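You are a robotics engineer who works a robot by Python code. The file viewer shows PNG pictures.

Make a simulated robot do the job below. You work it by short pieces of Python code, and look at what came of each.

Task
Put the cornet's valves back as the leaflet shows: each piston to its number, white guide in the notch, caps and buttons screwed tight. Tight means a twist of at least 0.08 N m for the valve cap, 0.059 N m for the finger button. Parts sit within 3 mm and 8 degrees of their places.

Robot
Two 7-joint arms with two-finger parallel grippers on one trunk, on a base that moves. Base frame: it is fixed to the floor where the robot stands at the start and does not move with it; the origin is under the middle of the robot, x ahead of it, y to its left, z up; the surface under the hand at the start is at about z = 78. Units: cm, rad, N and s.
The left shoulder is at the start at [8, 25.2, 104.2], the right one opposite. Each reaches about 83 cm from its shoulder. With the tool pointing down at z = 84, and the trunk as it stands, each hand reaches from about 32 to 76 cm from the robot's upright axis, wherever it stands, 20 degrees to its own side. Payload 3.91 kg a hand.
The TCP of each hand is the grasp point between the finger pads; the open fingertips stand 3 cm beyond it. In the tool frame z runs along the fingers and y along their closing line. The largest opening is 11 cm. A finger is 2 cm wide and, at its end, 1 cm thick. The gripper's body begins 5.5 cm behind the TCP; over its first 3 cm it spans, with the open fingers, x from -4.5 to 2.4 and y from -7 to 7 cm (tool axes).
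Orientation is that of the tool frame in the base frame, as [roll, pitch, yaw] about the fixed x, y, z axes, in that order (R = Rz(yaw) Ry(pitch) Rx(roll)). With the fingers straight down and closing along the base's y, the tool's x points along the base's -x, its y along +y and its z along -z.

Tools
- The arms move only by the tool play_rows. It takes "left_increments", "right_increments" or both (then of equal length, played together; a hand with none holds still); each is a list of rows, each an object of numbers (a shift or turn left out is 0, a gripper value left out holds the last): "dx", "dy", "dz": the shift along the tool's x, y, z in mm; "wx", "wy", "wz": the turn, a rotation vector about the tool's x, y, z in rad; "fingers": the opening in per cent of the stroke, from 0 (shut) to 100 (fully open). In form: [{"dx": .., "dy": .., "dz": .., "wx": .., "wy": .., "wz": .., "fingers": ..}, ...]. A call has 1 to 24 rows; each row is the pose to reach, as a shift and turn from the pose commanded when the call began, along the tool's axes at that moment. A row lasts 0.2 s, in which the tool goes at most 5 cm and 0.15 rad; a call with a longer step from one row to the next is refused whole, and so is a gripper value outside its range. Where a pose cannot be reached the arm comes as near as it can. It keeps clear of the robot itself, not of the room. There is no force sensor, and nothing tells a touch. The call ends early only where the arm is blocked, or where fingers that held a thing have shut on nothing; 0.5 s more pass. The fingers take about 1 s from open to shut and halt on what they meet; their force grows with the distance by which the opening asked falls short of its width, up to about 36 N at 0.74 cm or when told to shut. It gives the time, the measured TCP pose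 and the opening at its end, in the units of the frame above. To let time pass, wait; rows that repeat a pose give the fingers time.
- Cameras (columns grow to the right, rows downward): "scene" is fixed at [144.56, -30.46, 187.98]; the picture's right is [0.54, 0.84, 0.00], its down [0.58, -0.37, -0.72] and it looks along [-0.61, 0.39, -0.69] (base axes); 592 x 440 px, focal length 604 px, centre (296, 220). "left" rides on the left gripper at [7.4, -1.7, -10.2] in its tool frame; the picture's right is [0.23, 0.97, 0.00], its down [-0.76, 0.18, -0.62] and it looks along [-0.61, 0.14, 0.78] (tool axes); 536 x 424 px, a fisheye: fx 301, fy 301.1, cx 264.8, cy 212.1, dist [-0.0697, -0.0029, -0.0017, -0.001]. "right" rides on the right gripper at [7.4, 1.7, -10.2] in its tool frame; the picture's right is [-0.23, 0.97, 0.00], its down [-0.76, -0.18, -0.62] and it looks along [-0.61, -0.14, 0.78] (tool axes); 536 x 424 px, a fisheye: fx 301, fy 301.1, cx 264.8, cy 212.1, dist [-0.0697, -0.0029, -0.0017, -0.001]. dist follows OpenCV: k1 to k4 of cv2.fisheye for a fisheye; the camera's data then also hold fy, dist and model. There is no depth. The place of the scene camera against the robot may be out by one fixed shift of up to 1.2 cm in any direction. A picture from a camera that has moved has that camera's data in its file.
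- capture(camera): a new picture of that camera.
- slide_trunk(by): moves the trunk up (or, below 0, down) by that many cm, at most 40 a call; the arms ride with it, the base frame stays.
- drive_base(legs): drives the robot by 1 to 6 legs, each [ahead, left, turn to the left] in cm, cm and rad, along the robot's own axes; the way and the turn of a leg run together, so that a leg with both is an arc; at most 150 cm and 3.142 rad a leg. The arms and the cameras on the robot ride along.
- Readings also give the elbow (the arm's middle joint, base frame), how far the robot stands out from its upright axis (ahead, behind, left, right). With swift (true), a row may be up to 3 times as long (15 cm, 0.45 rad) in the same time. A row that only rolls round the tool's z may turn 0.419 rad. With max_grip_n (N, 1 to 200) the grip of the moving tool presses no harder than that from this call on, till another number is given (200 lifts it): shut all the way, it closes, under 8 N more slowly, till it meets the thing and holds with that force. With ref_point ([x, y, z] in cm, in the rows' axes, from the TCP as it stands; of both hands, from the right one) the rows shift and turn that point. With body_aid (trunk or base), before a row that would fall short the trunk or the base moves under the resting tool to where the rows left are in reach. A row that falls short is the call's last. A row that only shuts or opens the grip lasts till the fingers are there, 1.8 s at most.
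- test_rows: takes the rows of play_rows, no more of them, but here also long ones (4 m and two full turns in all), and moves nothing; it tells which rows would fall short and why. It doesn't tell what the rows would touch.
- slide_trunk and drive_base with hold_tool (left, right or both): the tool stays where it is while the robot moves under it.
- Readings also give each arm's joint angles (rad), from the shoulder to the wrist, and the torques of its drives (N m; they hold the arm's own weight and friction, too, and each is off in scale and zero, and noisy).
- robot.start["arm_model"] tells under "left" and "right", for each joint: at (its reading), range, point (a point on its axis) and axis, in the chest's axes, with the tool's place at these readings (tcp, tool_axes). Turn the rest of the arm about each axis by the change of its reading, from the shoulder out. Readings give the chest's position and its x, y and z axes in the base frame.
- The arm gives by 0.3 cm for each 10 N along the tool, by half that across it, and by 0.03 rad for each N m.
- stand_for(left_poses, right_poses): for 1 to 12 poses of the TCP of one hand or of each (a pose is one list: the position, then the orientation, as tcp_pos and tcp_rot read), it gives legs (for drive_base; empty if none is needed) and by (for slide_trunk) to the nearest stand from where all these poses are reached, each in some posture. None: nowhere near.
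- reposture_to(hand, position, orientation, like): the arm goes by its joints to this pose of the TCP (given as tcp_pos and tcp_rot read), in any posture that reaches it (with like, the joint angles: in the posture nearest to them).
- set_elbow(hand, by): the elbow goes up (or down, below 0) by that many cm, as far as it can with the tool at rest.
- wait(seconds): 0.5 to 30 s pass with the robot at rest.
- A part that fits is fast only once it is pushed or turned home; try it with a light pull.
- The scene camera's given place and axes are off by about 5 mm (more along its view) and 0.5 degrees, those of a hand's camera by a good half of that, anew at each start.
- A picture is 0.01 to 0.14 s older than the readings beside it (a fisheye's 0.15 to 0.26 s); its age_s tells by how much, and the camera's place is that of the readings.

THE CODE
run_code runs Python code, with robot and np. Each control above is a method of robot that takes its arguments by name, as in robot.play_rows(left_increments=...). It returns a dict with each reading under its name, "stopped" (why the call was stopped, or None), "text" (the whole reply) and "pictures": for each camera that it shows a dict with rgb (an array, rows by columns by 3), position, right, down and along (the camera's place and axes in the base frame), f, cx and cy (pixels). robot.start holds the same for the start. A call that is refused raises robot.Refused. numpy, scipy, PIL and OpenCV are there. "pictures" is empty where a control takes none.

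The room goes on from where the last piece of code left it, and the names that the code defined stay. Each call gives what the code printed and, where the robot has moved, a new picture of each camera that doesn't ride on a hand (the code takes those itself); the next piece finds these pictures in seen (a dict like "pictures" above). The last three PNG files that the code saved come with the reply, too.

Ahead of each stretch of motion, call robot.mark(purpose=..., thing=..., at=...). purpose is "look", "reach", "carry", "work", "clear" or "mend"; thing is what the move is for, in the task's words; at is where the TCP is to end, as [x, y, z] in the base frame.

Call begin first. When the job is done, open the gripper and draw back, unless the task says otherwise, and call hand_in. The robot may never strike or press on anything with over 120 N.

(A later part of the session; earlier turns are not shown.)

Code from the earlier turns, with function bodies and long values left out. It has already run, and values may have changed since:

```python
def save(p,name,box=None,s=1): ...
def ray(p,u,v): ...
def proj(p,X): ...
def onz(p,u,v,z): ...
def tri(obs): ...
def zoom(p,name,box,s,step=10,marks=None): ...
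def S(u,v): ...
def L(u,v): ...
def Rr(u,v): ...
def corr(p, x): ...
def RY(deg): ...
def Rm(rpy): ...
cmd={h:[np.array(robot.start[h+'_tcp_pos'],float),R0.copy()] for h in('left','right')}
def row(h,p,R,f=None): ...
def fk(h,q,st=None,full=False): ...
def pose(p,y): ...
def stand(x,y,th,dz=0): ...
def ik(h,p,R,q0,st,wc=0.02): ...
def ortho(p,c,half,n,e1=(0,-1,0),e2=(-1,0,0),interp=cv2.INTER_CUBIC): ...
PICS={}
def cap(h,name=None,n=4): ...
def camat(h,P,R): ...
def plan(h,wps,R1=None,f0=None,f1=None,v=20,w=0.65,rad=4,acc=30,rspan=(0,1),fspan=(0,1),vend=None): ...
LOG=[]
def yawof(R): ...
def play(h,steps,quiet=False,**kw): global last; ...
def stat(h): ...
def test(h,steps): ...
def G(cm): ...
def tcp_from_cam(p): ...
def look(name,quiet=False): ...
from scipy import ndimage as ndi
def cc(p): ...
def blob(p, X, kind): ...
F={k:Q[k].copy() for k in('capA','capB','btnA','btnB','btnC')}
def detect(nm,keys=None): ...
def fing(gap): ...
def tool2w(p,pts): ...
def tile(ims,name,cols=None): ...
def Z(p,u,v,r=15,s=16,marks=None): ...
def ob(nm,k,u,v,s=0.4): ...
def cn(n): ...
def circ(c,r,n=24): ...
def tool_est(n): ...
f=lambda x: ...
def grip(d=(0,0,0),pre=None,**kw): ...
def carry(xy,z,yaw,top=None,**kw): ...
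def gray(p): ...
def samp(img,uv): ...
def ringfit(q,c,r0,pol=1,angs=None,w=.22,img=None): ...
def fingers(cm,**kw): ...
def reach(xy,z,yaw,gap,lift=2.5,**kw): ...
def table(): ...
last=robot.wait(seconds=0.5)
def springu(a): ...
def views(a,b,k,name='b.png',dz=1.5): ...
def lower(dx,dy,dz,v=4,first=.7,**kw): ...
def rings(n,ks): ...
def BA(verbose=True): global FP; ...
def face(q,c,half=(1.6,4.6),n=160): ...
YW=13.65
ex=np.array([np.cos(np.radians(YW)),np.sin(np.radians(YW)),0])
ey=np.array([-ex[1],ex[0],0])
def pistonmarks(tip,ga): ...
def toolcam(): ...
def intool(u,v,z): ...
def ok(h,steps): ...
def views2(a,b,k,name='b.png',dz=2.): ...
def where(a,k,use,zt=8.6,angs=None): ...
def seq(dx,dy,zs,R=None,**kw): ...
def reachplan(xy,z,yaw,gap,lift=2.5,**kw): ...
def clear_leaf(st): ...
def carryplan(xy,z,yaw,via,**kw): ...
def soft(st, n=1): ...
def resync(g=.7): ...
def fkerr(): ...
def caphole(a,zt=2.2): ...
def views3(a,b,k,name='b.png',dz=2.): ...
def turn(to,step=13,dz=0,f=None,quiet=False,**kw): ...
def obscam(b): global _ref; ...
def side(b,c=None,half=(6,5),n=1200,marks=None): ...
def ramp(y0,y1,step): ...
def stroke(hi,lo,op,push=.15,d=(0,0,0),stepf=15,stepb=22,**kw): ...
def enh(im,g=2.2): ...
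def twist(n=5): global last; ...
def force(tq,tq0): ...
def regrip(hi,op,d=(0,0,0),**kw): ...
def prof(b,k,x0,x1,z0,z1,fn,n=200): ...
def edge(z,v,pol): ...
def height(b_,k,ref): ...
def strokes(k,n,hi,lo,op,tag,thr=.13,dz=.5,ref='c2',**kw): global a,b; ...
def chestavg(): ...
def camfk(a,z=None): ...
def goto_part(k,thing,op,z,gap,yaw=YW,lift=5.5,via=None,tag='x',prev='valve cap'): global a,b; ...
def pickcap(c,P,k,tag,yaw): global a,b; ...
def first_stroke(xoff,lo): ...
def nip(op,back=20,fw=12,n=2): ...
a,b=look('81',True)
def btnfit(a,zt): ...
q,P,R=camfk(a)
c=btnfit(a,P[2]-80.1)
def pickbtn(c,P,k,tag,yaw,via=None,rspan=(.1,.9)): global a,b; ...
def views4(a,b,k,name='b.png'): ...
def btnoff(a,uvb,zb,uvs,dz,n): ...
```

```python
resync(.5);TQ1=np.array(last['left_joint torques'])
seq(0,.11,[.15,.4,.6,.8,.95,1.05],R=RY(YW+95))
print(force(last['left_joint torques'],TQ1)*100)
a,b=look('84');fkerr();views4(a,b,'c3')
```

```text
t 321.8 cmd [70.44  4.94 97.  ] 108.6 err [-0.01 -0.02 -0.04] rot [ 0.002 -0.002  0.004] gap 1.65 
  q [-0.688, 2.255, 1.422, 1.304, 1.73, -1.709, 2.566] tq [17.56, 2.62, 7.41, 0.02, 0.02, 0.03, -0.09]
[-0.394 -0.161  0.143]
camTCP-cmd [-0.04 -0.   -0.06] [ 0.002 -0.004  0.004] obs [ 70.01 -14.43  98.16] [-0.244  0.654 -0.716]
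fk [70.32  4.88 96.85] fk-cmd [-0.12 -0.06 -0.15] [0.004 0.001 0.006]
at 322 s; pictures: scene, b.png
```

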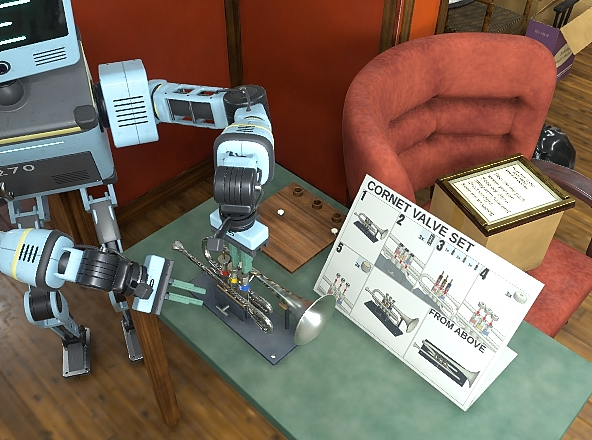

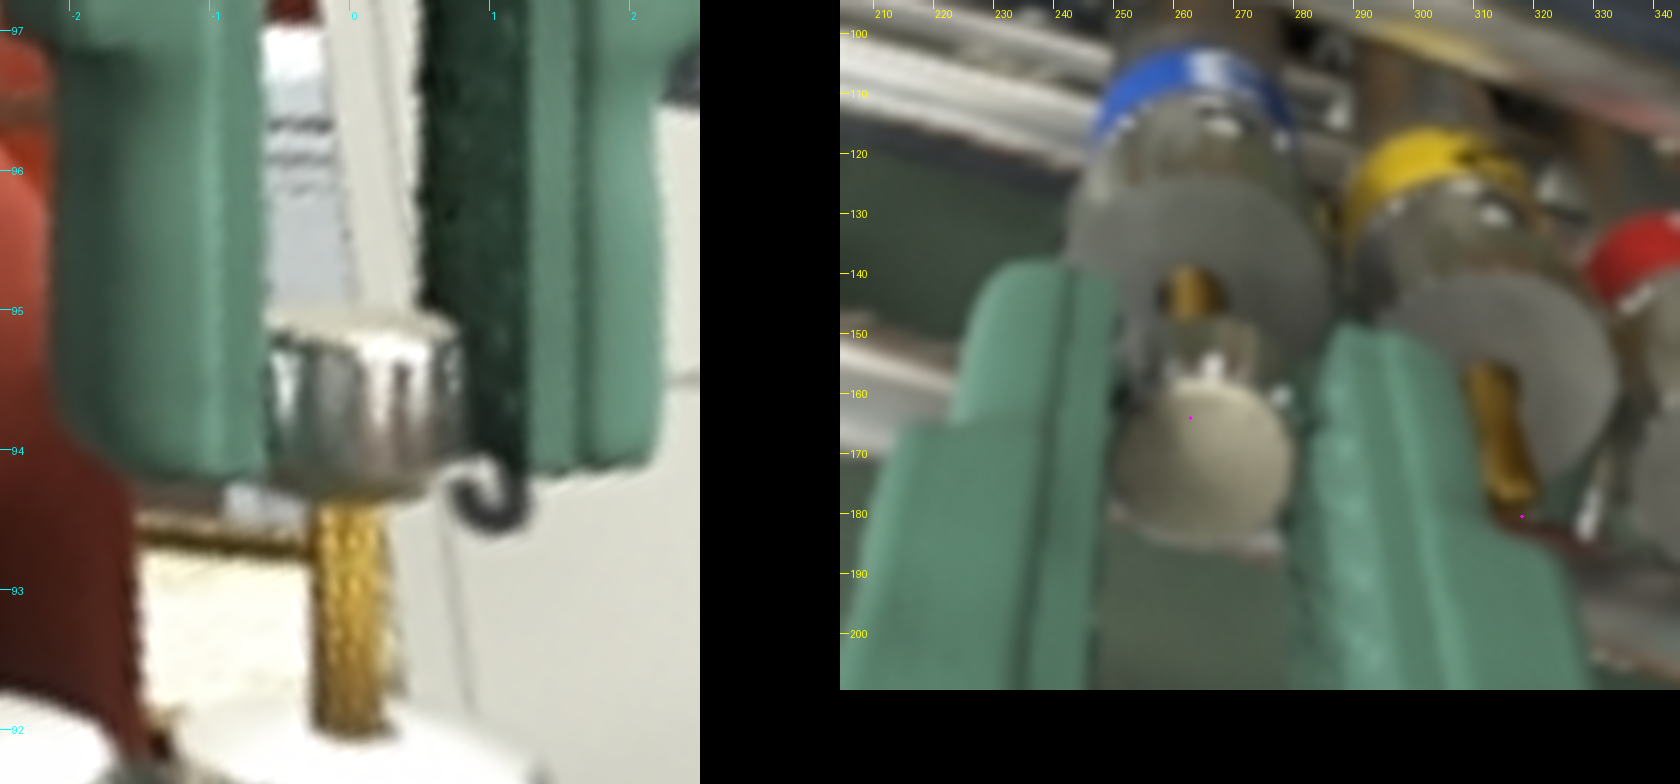

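```python
b0=b
seq(.05,0,[.15,.3,.4])
print(force(last['left_joint torques'],TQ1)*100)
a,b=look('85');fkerr()
tile([side(x,F['c3']+[0,0,1],(1.8,3.6),450) for x in(PICS['R83'],b0,b)],'a.png')
```

```text
t 322.4 cmd [70.49  4.95 96.6 ] 108.6 err [-0.06 -0.06  0.32] rot [ 0.002 -0.004  0.004] gap 1.65 
  q [-0.688, 2.255, 1.421, 1.306, 1.728, -1.705, 2.564] tq [13.91, 2.56, 6.1, 0.38, 0.03, 0.08, -0.07]
[-0.233 -0.504 -5.699]
camTCP-cmd [ 0.01 -0.09  0.29] [ 0.    -0.006  0.004] obs [ 69.98 -14.44  98.19] [-0.244  0.654 -0.716]
fk [70.33  4.83 96.86] fk-cmd [-0.16 -0.12  0.26] [ 0.004 -0.003  0.002]
at 322 s; pictures: scene, a.png
```

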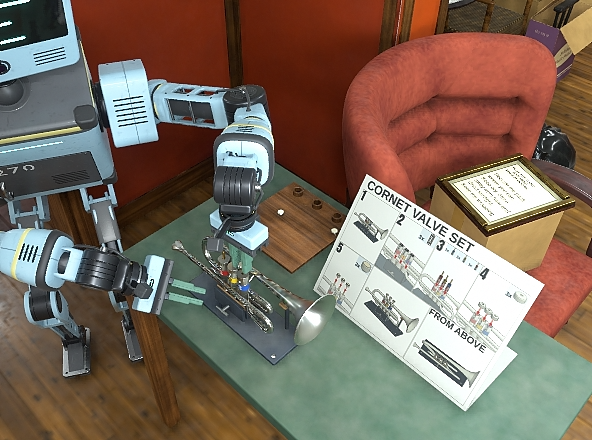

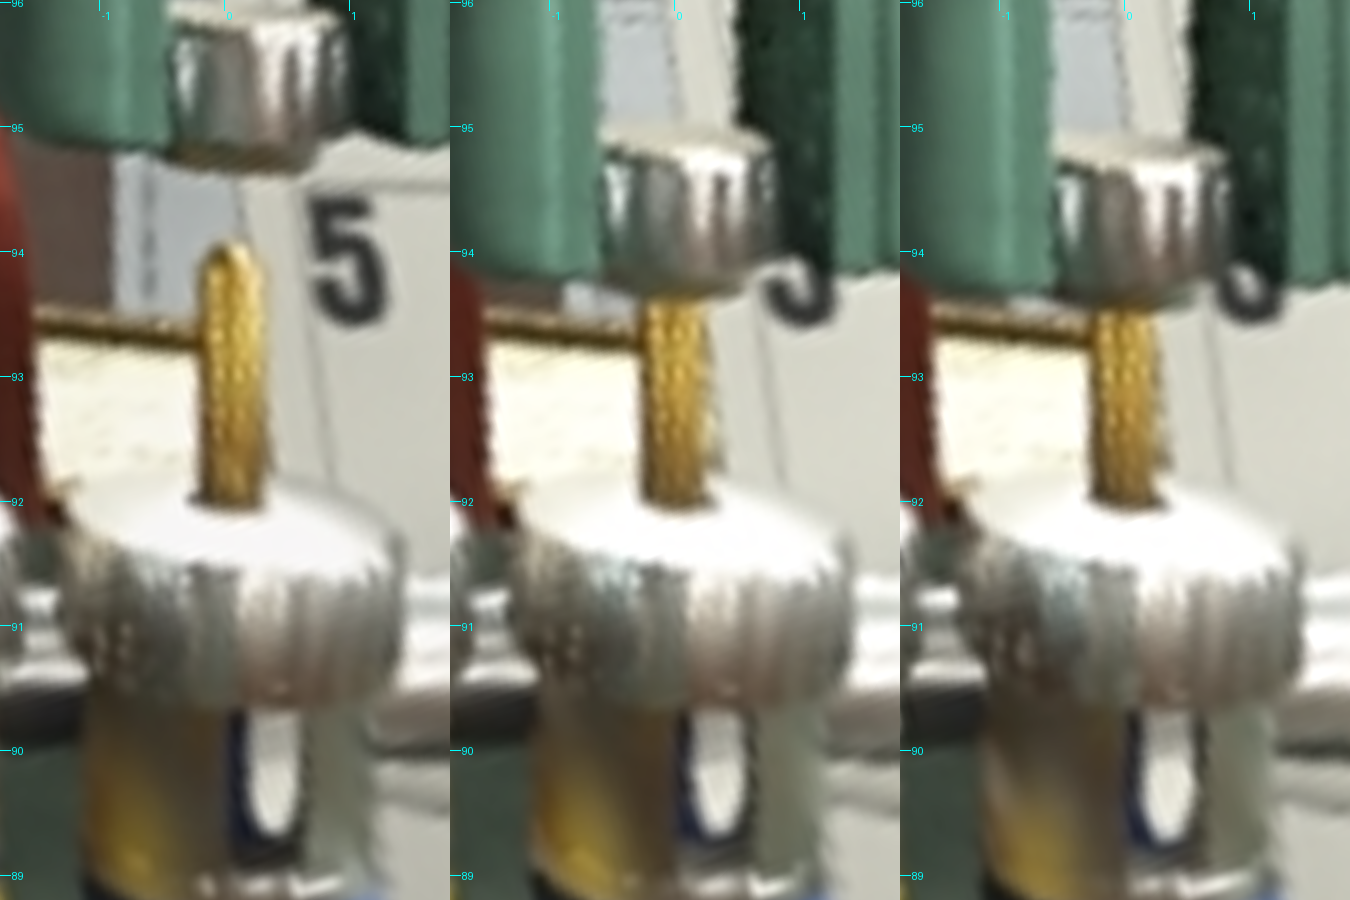

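```python
Y=YW+95
def tw(): return -(last['left_joint torques'][6]+.135)
def roll(to,xoff=0,d=(0,0,0),step=18,pre=None,post=None,**kw):
    global Y
    p,R=cmd['left'];c=p+R@[xoff,0,0]+np.array(d);sg=np.sign(to-Y)
    if xoff:st=[(c-RY(y)@[xoff,0,0],RY(y),None) for y in ramp(Y,to,8.3)]
    elif np.any(d):st=[(c,RY(Y+6*sg),None)]+[(c,RY(y),None) for y in ramp(Y+6*sg,to,step)]
    else:st=[(c,RY(y),None) for y in ramp(Y,to,step)]
    if pre is not None:st=[(p,R,pre)]+st
    if post is not None:st=st+[(st[-1][0],st[-1][1],post)]
    global last
    rows=[row('left',*s) for s in st];wz=np.unwrap([0]+[r['wz'] for r in rows])[1:]
    for r,w in zip(rows,wz):r['wz']=float(w);r['wx']=r['wy']=0.
    assert len(rows)<=24
    last=robot.play_rows(left_increments=rows,**kw);cmd['left']=[st[-1][0].copy(),st[-1][1]];Y=to
    LOG.append(('left',cmd['left'][0].copy(),cmd['left'][1].copy(),{k:v for k,v in last.items() if k!='pictures'}))
    if last['stopped'] or 'short' in last['text']:print(last['text']);raise RuntimeError('stopped')
    print('t',last['clock'],'yaw',round(Y-YW),'twist %.2f'%tw(),'gap',last['left_finger_gap'],'err',(np.array(last['left_tcp_pos'])-cmd['left'][0]).round(2),'q7',last['left_joint angles'][6],'F',(force(last['left_joint torques'],TQ1)*100).round(1))
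p=cmd['left'][0]
print(robot.test_rows(left_increments=[dict(wz=float(w)) for w in np.radians(np.linspace(15,290,20))])['text'])
robot.mark(purpose='work',thing='finger button',at=p.round(1).tolist())
roll(YW-85,xoff=-.09,d=(0,0,.08))
a,b=look('86',True);views4(a,b,'c3')
```

```text
every row is in reach
t 327.3 yaw -85 twist -0.02 gap 1.65 err [-0.18  0.04  0.11] q7 -0.576 F [-0.5  0.5 -4.2]
at 327 s; pictures: scene, b.png
```

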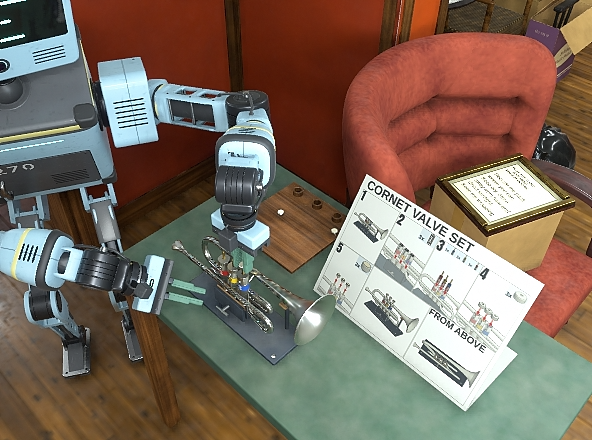

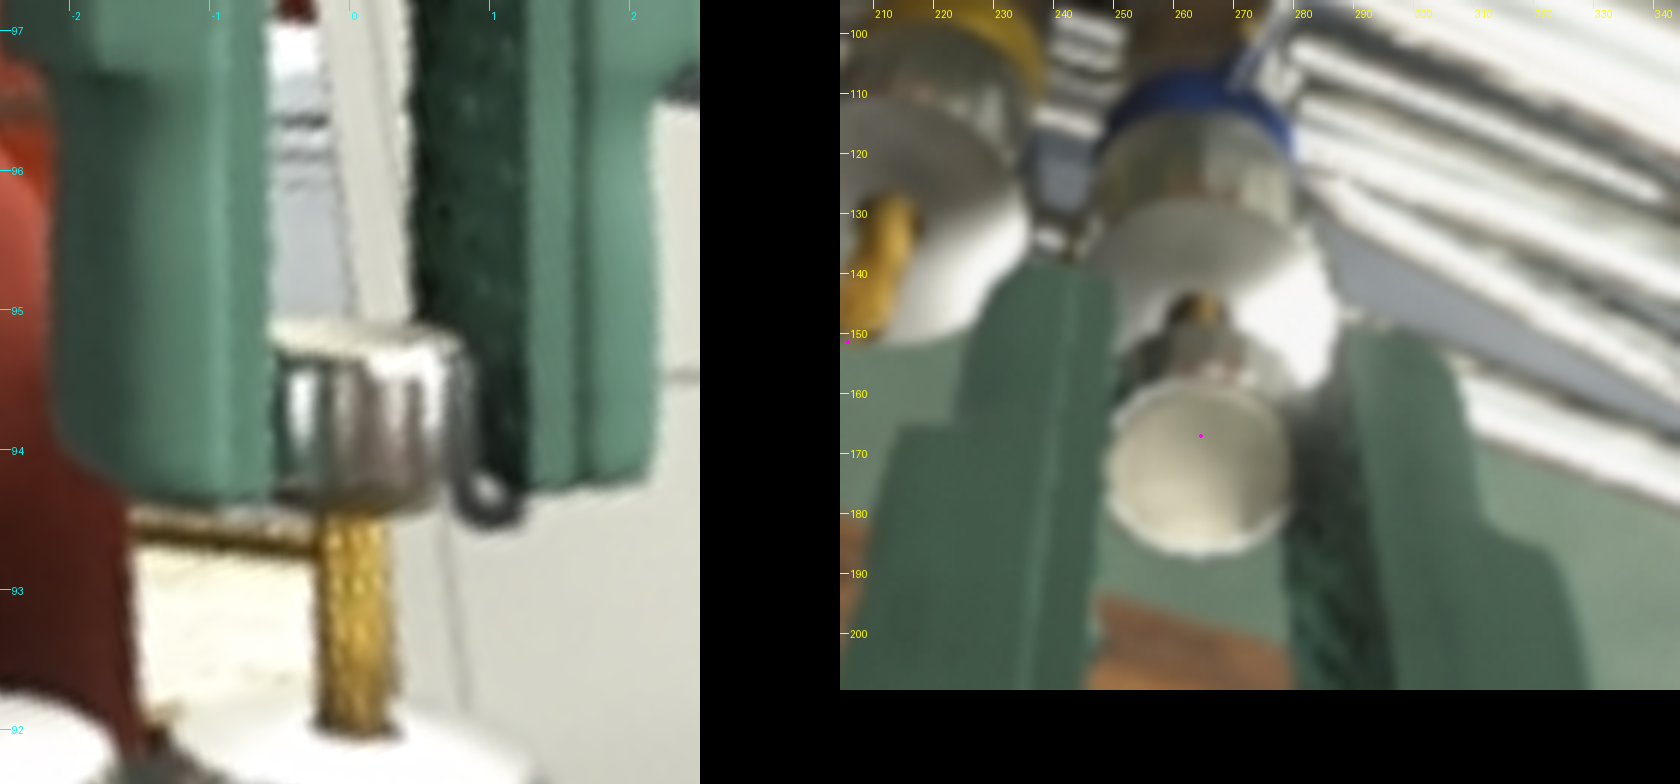

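```python
roll(YW-195,xoff=-.09)
assert tw()<.11
d=cmd['left'][1]@[-.09,0,0]+[-.02,0,.12]
roll(YW+95,d=d,step=22,pre=G(2.35),post=0,max_grip_n=20)
a,b=look('87',True);b0=b
roll(YW-85,d=(0,0,-.08))
a,b=look('88',True)
tile([side(x,F['c3']+[0,0,1],(1.8,3.6),350) for x in(PICS['R85'],PICS['R86'],b0,b)],'a.png')
```

```text
t 330.7 yaw -195 twist 0.07 gap 1.65 err [-0.28 -0.08  0.15] q7 -2.498 F [-2.3  0.7 -4.1]
t 335.0 yaw 95 twist -0.02 gap 1.71 err [-0.13  0.04  0.01] q7 2.557 F [0.1 0.3 1.3]
t 337.8 yaw -85 twist 0.01 gap 1.71 err [ 0.06 -0.04  0.05] q7 -0.583 F [-1.   0.  -2.6]
at 338 s; pictures: scene, a.png
```

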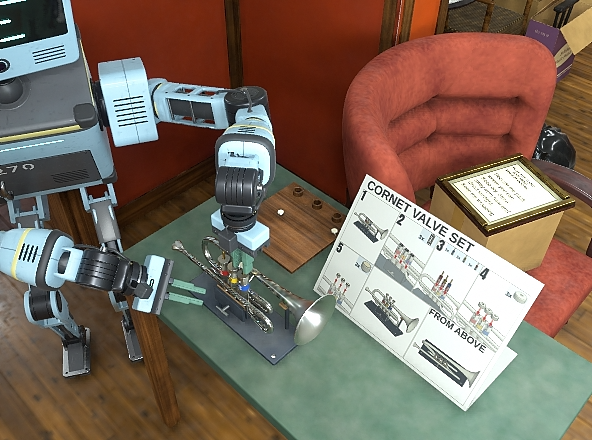

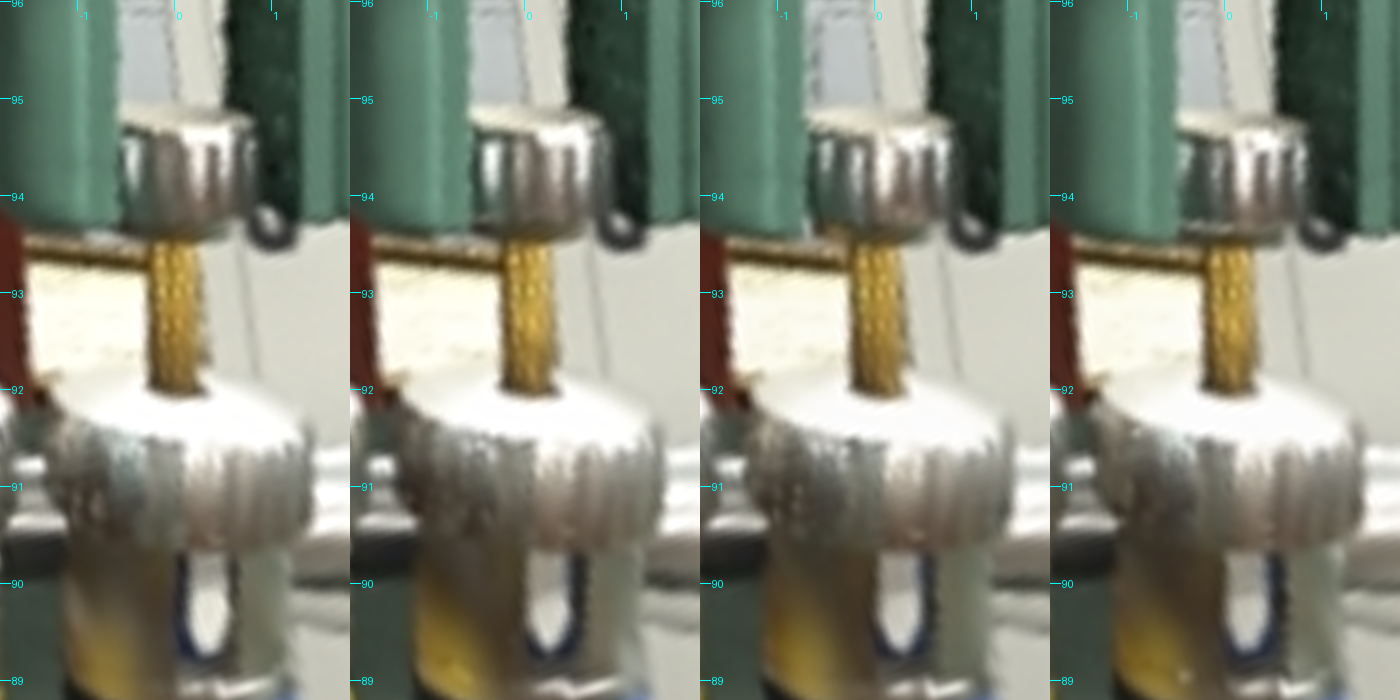

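```python
def knurl(bs,k,name='a.png',dx=0):
    tile([side(x,F[k]+[0,0,2.8]+dx*ex,(1.3,.9),650) for x in bs],name,1 if len(bs)<4 else 2)
b0=b;roll(YW-93);a,b=look('89',True);knurl([PICS['R87'],b0,b],'c3')
```

```text
t 338.8 yaw -93 twist 0.04 gap 1.71 err [ 0.03 -0.05  0.04] q7 -0.724 F [-2.2  0.6 -1.8]
at 339 s; pictures: scene, a.png
```

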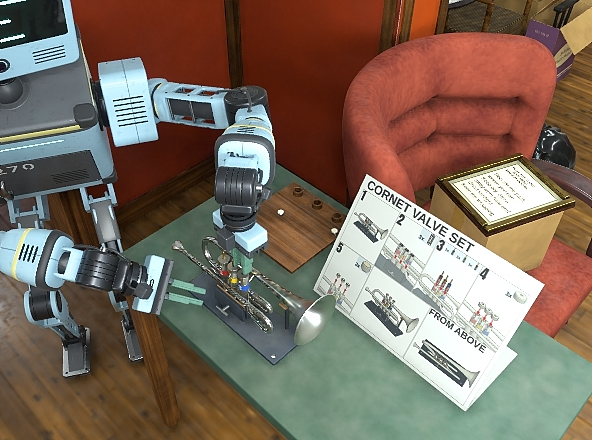

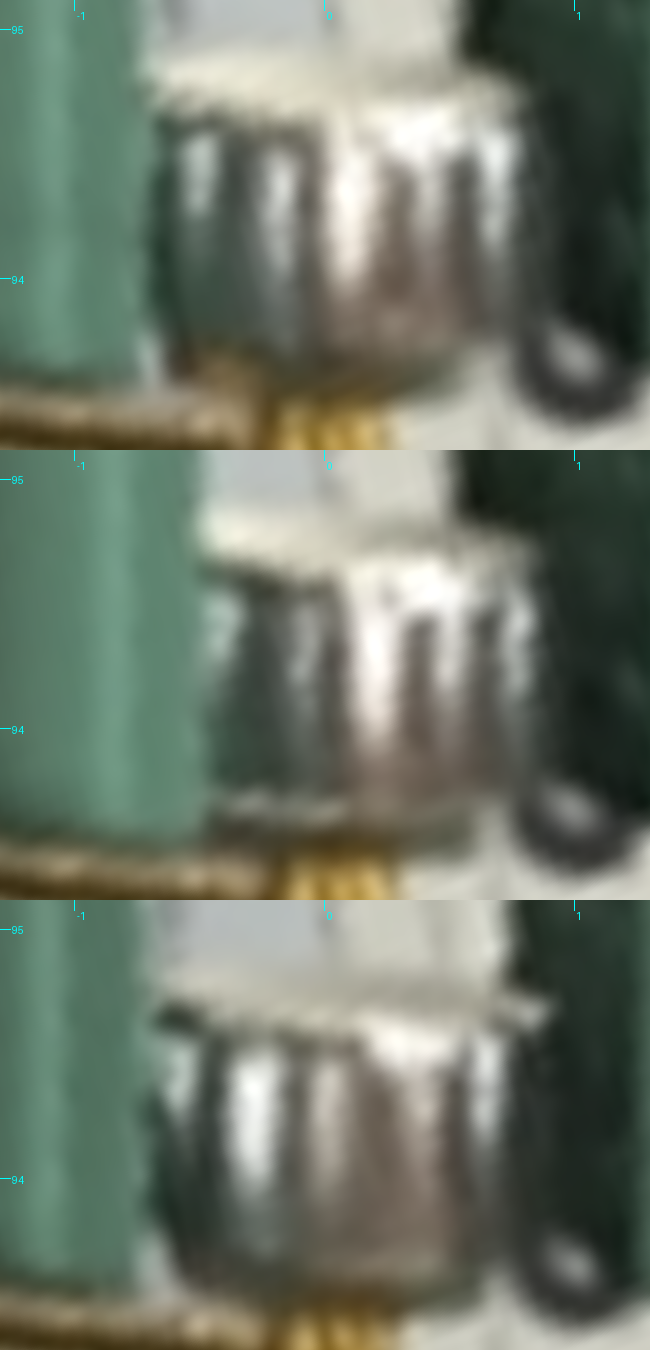

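```python
roll(YW-195)
if tw()<.11:
    roll(YW+95,step=22,pre=G(2.35),post=0)
    a,b=look('90',True);b0=b
    roll(YW-85,d=(0,0,-.03))
    a,b=look('91',True);b1=b
    roll(YW-93);a,b=look('92',True);knurl([b0,b1,b],'c3')
else: twist(2)
```

```text
t 340.5 yaw -195 twist 0.02 gap 1.7 err [ 0.04 -0.06  0.03] q7 -2.496 F [-0.5  0.5  0.2]
t 345.1 yaw 95 twist 0.08 gap 1.68 err [-0.09 -0.06 -0.1 ] q7 2.557 F [-0.1  0.  -0.5]
t 347.9 yaw -85 twist 0.05 gap 1.67 err [-0.02 -0.04 -0.11] q7 -0.583 F [-1.7  3.1  0.5]
t 348.5 yaw -93 twist -0.02 gap 1.67 err [-0.04 -0.06 -0.11] q7 -0.724 F [-1.4  2.7  1.1]
at 349 s; pictures: scene, a.png
```

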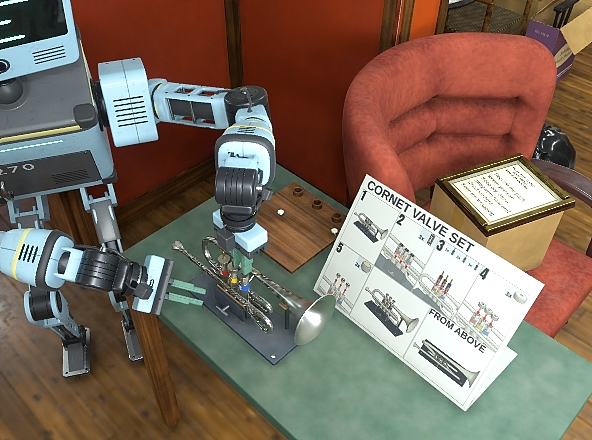

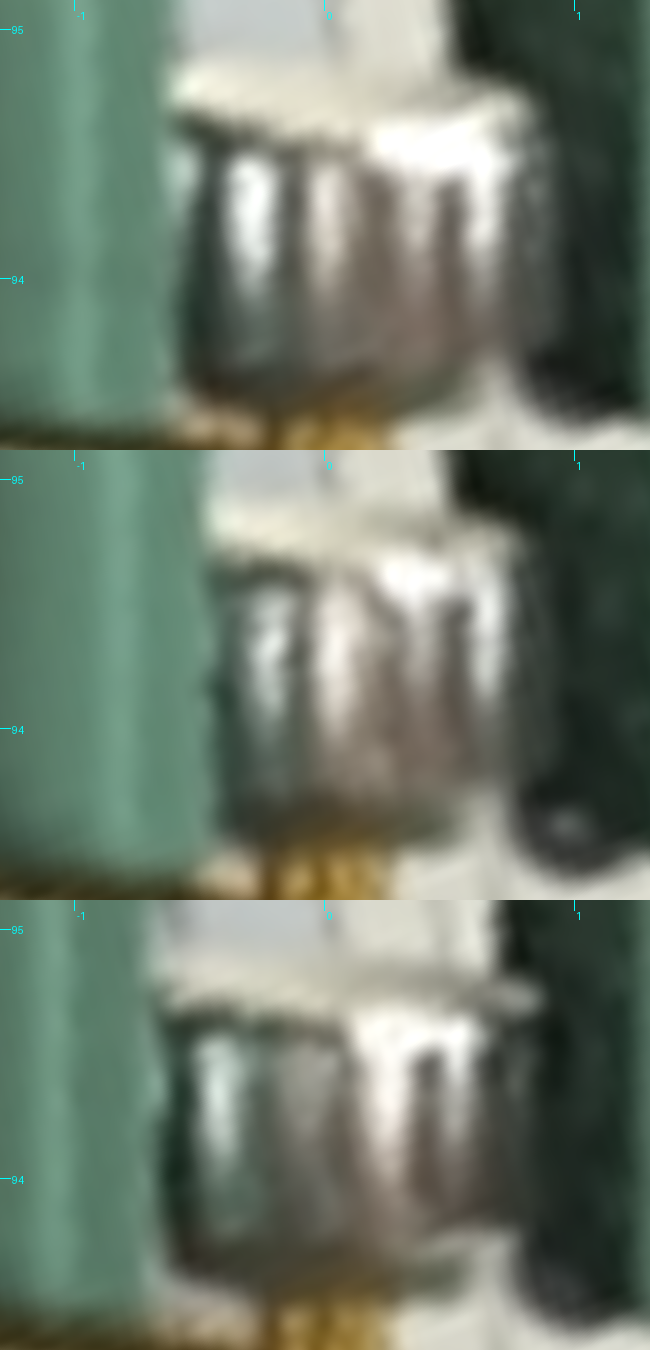

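```python
def bh(b_,k,gx):
    e1=edge(*prof(b_,k,-.1,.15,93.1,93.9,lambda o:o[...,0]-o[...,2]),-1)
    e3=edge(*prof(b_,k,gx-.15,gx+.15,89.1,89.75,lambda o:o.mean(2)),1)
    e2=edge(*prof(b_,k,.5,.9,88.3,89.1,lambda o:o.max(2)-o.min(2)),-1)
    return 'btn-guide %.3f guide-label %.3f'%(e1-e3,e3-e2)
nn=['84','85','86','87','88','89','90','91','92']
for n in nn:print(n,bh(PICS['R'+n],'c3',.3))
tile([side(PICS['R'+n],F['c3']+[0,0,.5],(1,3.2),280) for n in nn[1::2]+['92']],'a.png')
```

```text
84 btn-guide 4.240 guide-label 0.731
85 btn-guide 4.201 guide-label 0.696
86 btn-guide 4.141 guide-label 0.748
87 btn-guide 4.122 guide-label 0.726
88 btn-guide 4.113 guide-label 0.714
89 btn-guide 4.098 guide-label 0.721
90 btn-guide 4.096 guide-label 0.705
91 btn-guide 4.028 guide-label 0.848
92 btn-guide 3.995 guide-label 0.869
at 349 s; pictures: a.png
```

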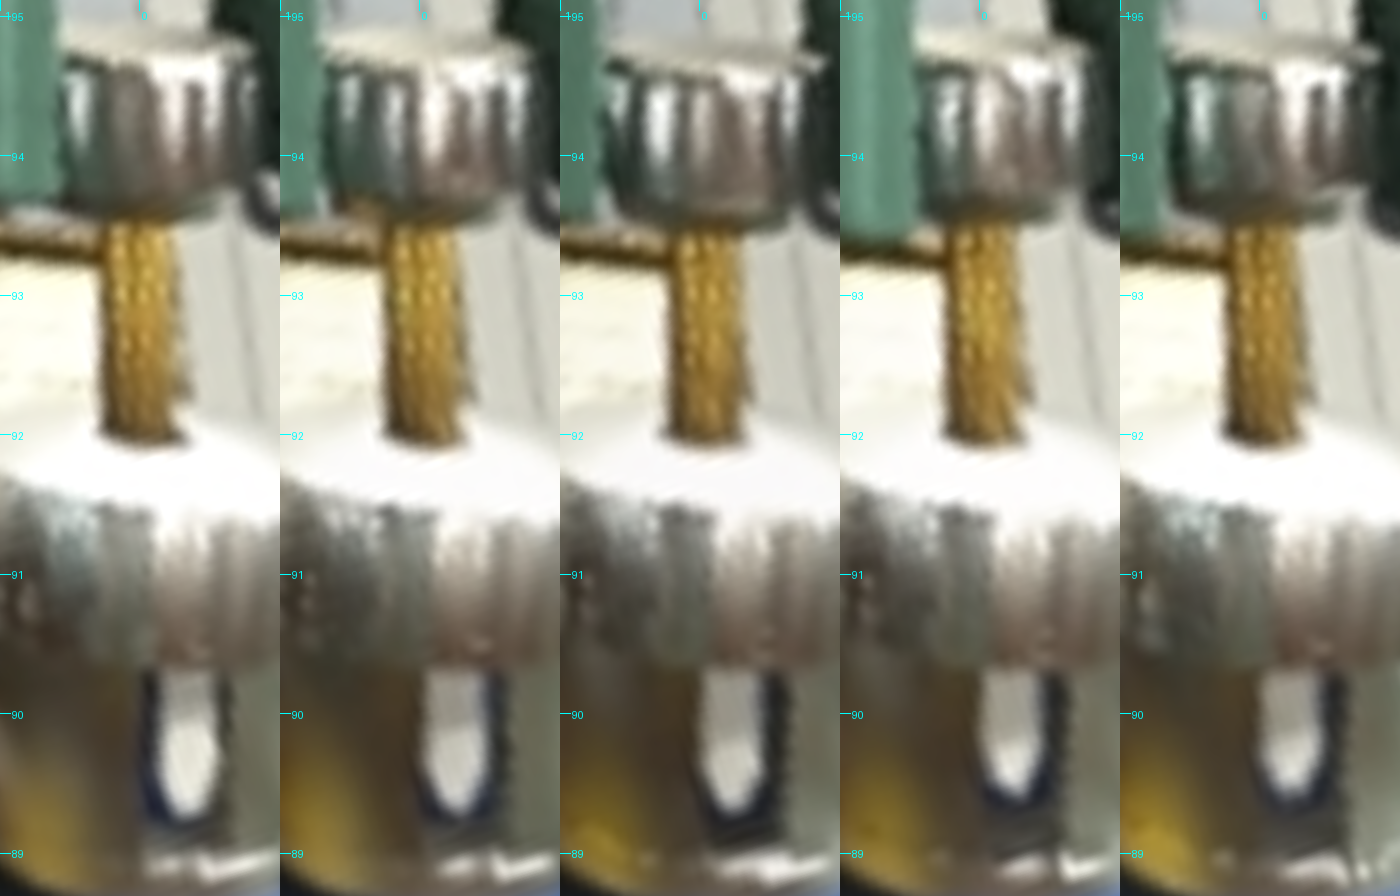

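```python
roll(YW-195,d=(0,-.04,-.1))
roll(YW-20,step=22,pre=G(2.35),post=0,d=(0,0,.1),max_grip_n=24)
roll(YW-85,d=(0,0,-.08));a,b=look('93',True);b1=b
roll(YW-93);a,b=look('94',True);knurl([b1,b],'c3');print(bh(b,'c3',.3))
```

```text
t 350.5 yaw -195 twist -0.01 gap 1.67 err [-0.13  0.17 -0.02] q7 -2.494 F [-0.8 -0.1 -2.3]
t 354.0 yaw -20 twist 0.01 gap 1.68 err [-0.14  0.03  0.  ] q7 0.555 F [-1.  -0.1  0.6]
t 355.6 yaw -85 twist 0.01 gap 1.68 err [-0.03  0.08  0.01] q7 -0.586 F [-1.  -0.3 -3.9]
t 356.2 yaw -93 twist 0.01 gap 1.68 err [-0.03  0.06  0.02] q7 -0.723 F [-1.   0.5 -1.6]
btn-guide 3.977 guide-label 0.708
at 356 s; pictures: scene, a.png
```

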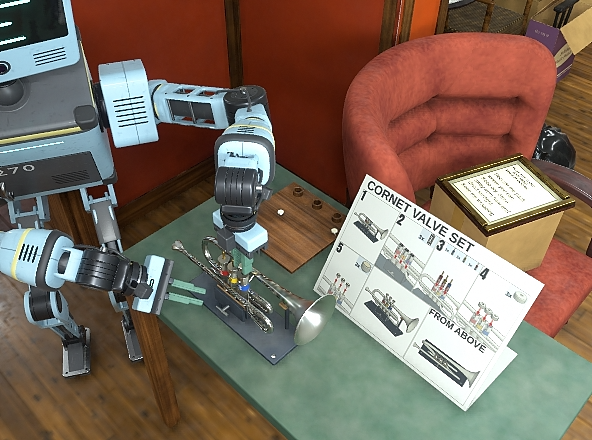

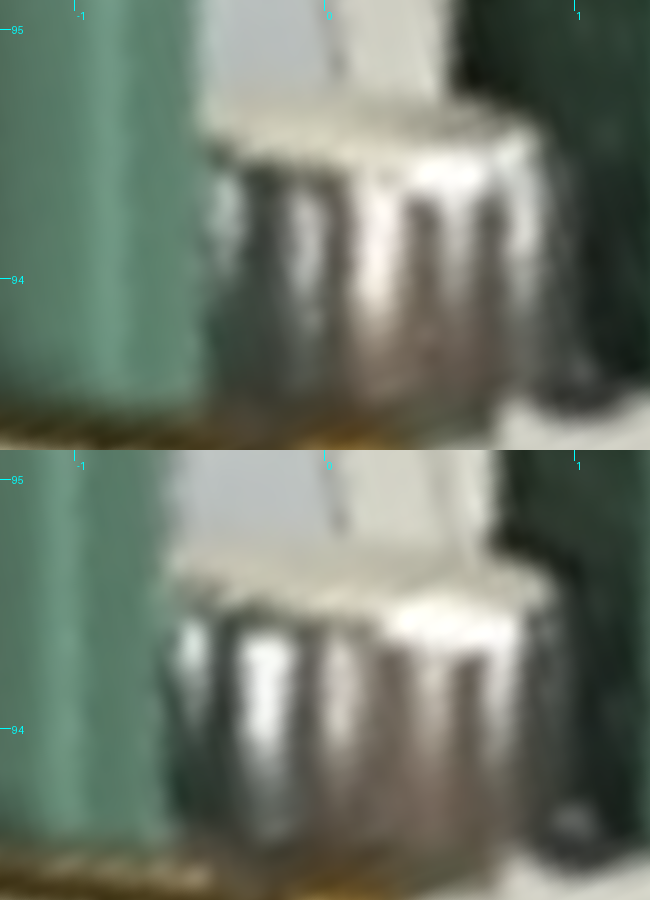

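```python
roll(YW-200)
roll(YW-10,step=22,pre=G(2.35),post=0,d=(0,0,.06))
roll(YW-85,d=(0,0,-.08));a,b=look('95',True);b1=b
roll(YW-93);a,b=look('96',True);knurl([b1,b],'c3');print(bh(b,'c3',.3))
```

```text
t 357.9 yaw -200 twist 0.02 gap 1.68 err [-0.06 -0.02  0.08] q7 -2.583 F [-3.2  0.6 -2.1]
t 361.6 yaw -10 twist -0.05 gap 1.61 err [-0.07  0.   -0.1 ] q7 0.73 F [-0.6  0.   0.4]
t 363.2 yaw -85 twist 0.08 gap 1.68 err [-0.03  0.12  0.05] q7 -0.579 F [-2.2 -1.3  0.1]
t 363.8 yaw -93 twist 0.12 gap 1.63 err [0.   0.07 0.04] q7 -0.716 F [-1.9 -1.5 -1.2]
btn-guide 3.949 guide-label 0.740
at 364 s; pictures: scene, a.png
```

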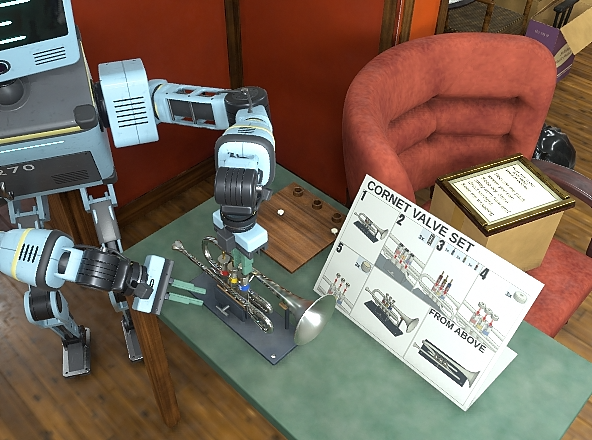

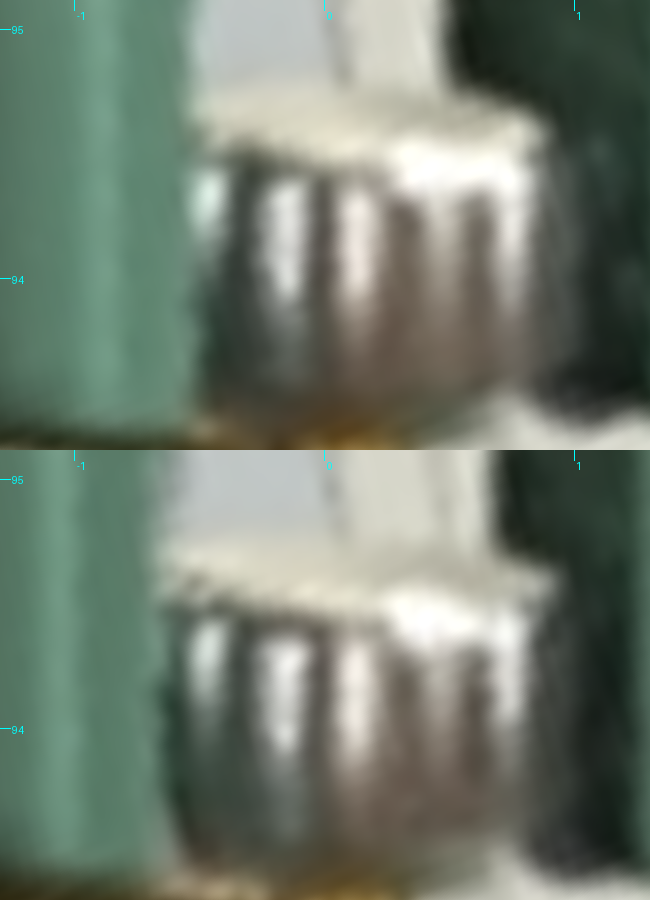

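```python
twist(3)
side(b,F['c2']+[0,0,.8],(5,3.7),1000).save('c.png')
```

```text
twist [0.04 0.04 0.12] mean 0.062 [17.19  3.35  7.31  0.79  0.39 -0.19 -0.2 ]
at 365 s; pictures: scene, c.png
```

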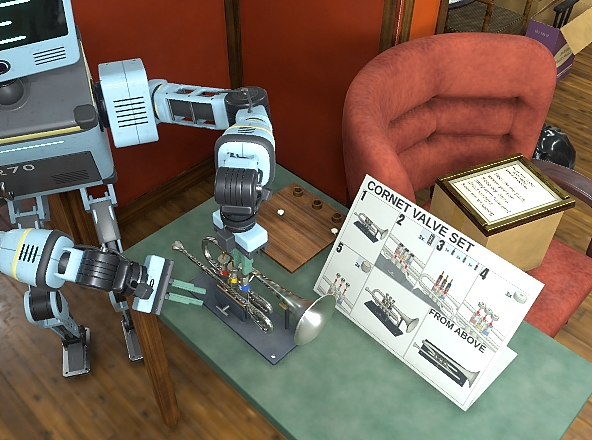

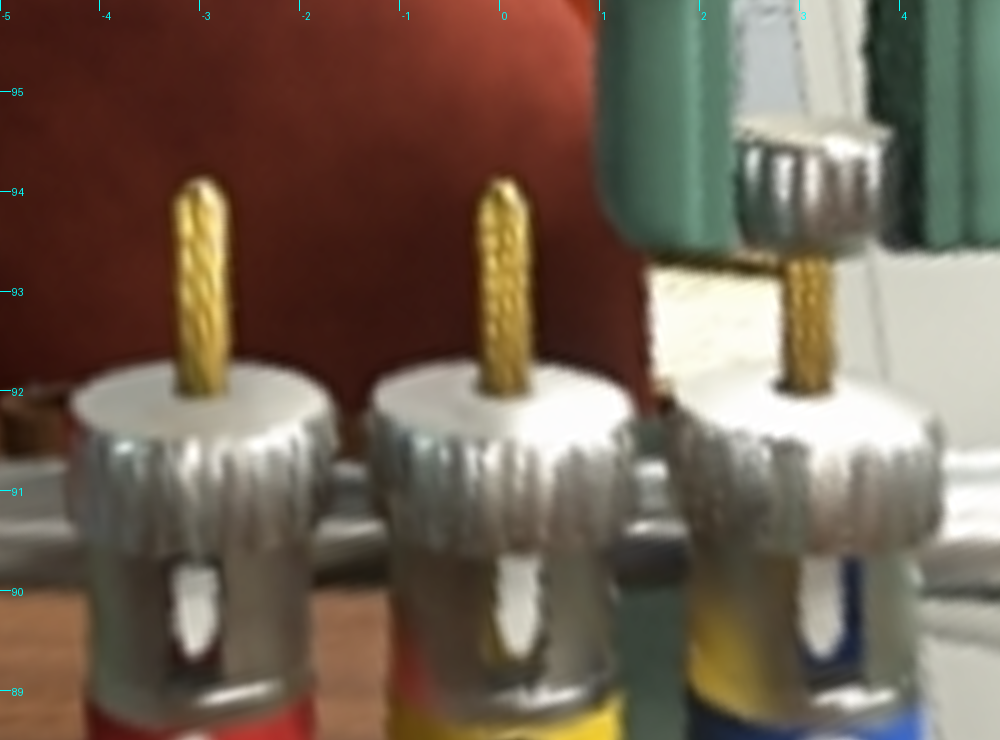

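```python
roll(YW-100,pre=0,max_grip_n=34);twist(2);a,b=look('97',True);b1=b
roll(YW-95.5);a,b=look('98',True)
tile([side(x,F['c3']+[0,0,.5],(1.5,3.2),420) for x in (PICS['R82'],b1,b)],'a.png')
```

```text
t 366.3 yaw -100 twist 0.18 gap 1.6 err [0.01 0.09 0.04] q7 -0.838 F [-3.9 -1.1 -0.2]
twist [0.18 0.16] mean 0.170 [17.3   3.12  7.06  1.26  0.73 -0.41 -0.3 ]
t 367.9 yaw -96 twist 0.01 gap 1.6 err [-0.05  0.07  0.04] q7 -0.764 F [-3.3 -0.3 -0.2]
at 368 s; pictures: scene, a.png
```

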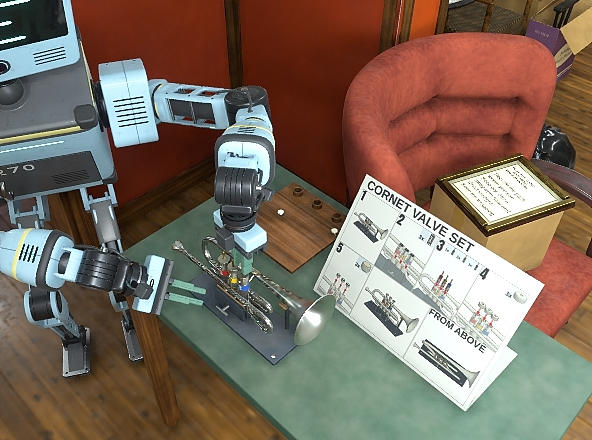

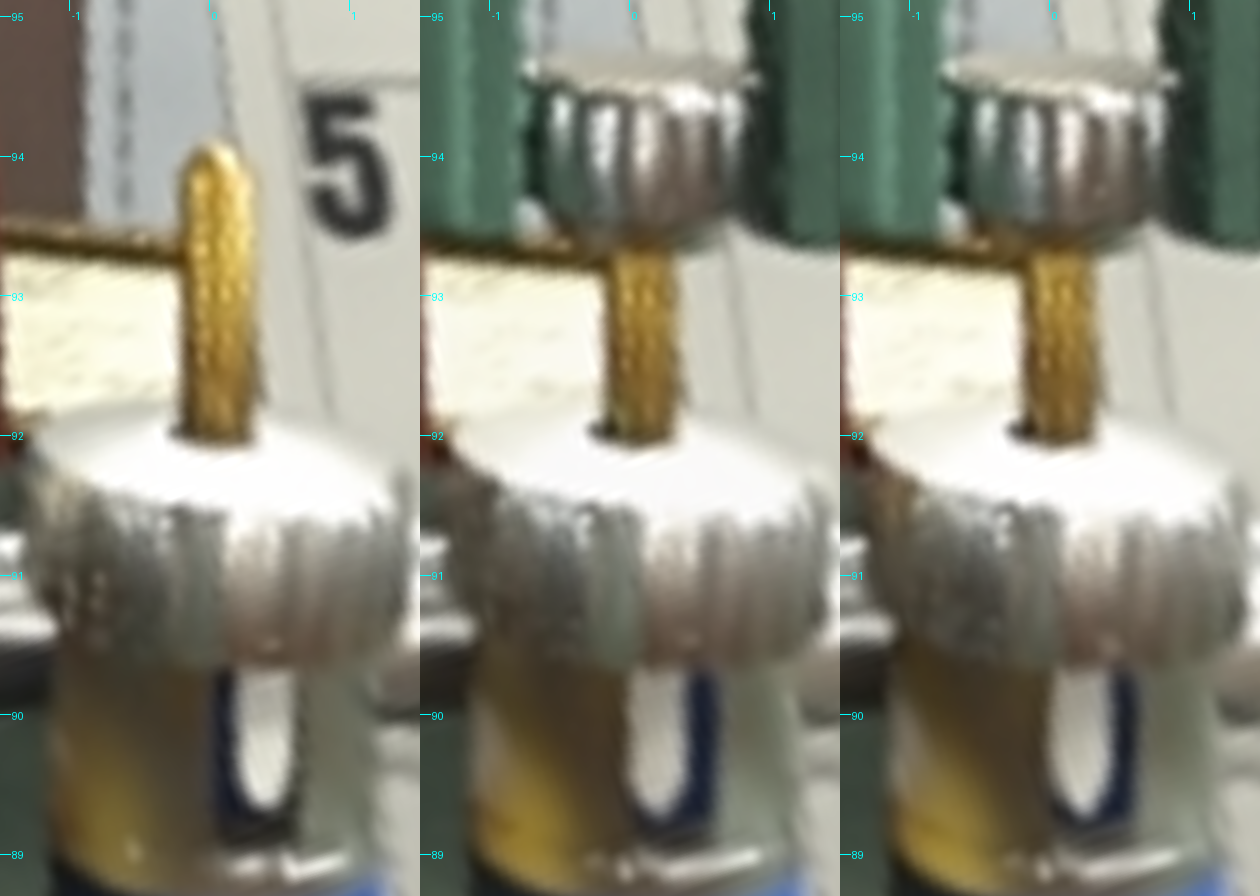

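```python
twist(1);a,b=look('99',True)
def guides(bs,k,gx):
    tile([side(x,F[k]+[0,0,-1.7]+gx*ex,(.7,1),350) for x in bs],'a.png')
guides([PICS['R2'],PICS['R82'],b1,b],'c3',.3)
```

```text
twist [0.01] mean 0.005 [17.61  3.56  7.1   0.33  0.45 -0.39 -0.14]
at 368 s; pictures: scene, a.png
```

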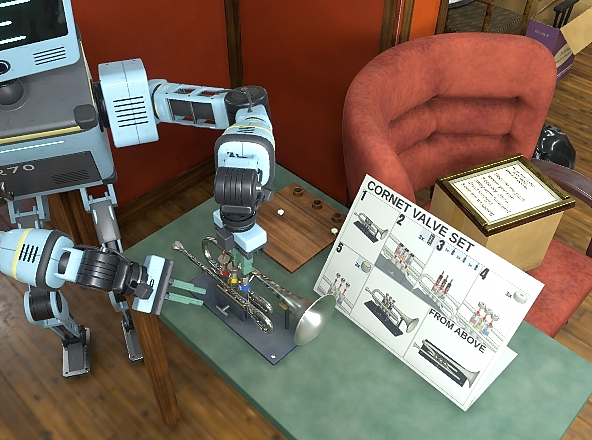

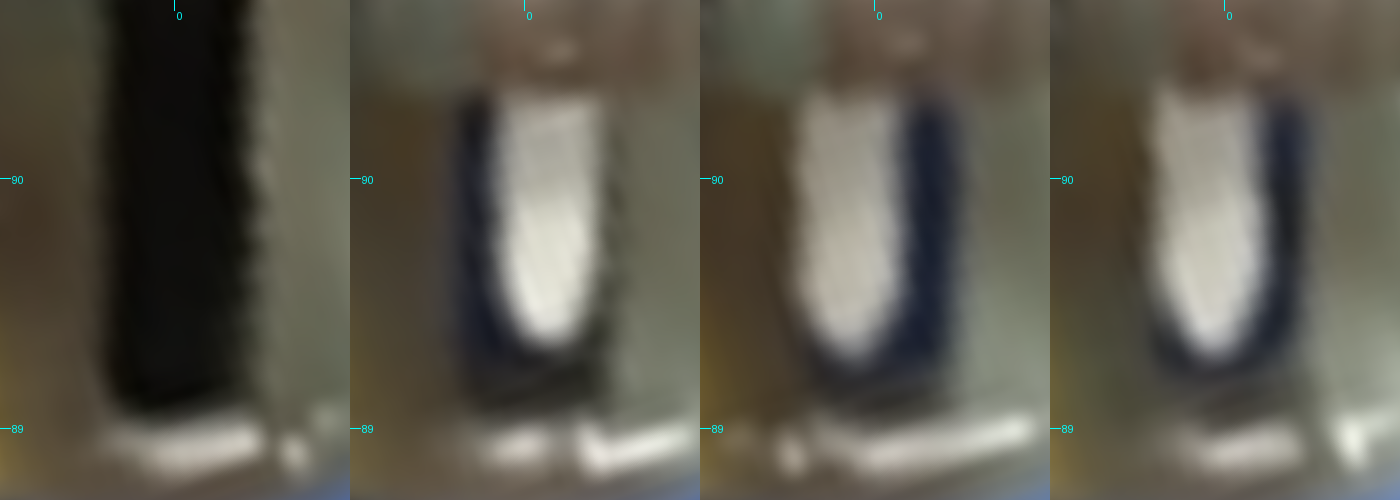

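```python
b1=b;roll(YW-91);twist(1);a,b=look('100',True);guides([PICS['R2'],PICS['R82'],b1,b],'c3',.3)
```

```text
t 369.1 yaw -91 twist -0.05 gap 1.6 err [-0.05  0.05 -0.09] q7 -0.689 F [-0.4 -0.1 -0.2]
twist [-0.02] mean -0.015 [18.07  2.79  7.13 -0.01 -0.01  0.02 -0.12]
at 370 s; pictures: scene, a.png
```

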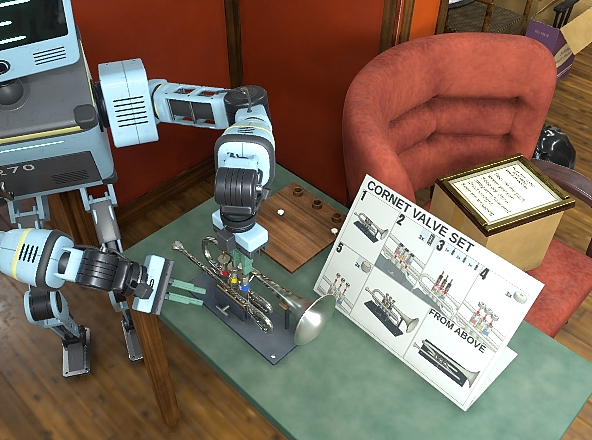

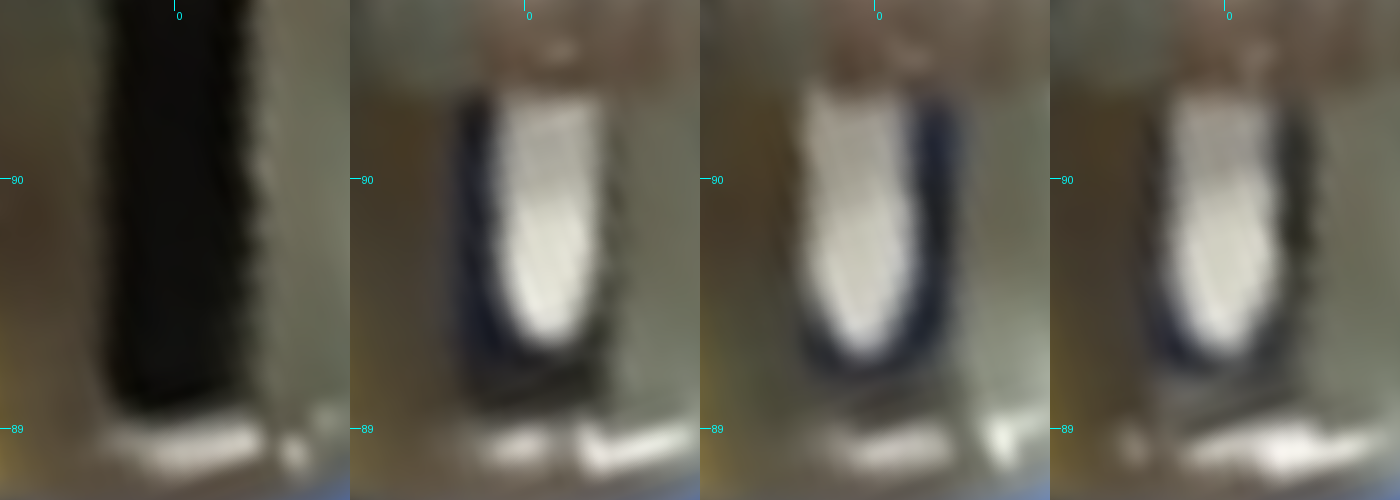

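```python
goto_part('btnA','finger button',2.4,84.6,3.2,tag='101',lift=4,prev='finger button')
q,P,R=camfk(a);c=btnfit(a,P[2]-80.1)
side(b,F['c2']+[0,0,.8],(5,3.7),1000).save('c.png')
```

```text
t 370.2 cmd [70.44  5.   96.59] -77.4 err [-0.06  0.05 -0.08] rot [ 0.001 -0.003  0.   ] gap 2.42 
  q [-0.705, 2.248, 1.436, 1.309, 1.719, -1.703, -0.688] tq [18.05, 2.72, 6.91, -0.06, -0.07, 0.02, -0.13]
leaf 13.299205627917706
t 374.6 cmd [47.69 27.85 84.6 ] 13.6 err [-0.17 -0.03  0.1 ] rot [-0.    -0.001  0.003] gap 3.22 
  q [-0.667, 1.25, 1.285, 2.028, 1.491, -1.641, 0.639] tq [2.84, 4.91, 7.11, 1.52, -0.09, 0.09, -0.04]
camTCP-cmd [-0.07 -0.11  0.02] [-0.002  0.001  0.002] obs [ 70.07 -14.39  98.02] [-0.246  0.653 -0.716]
[47.526 27.743 84.593]
btn [266.08 149.85] [-0.079  0.103  4.493] 0.837 0.006
at 375 s; pictures: scene, a.png, c.png
```

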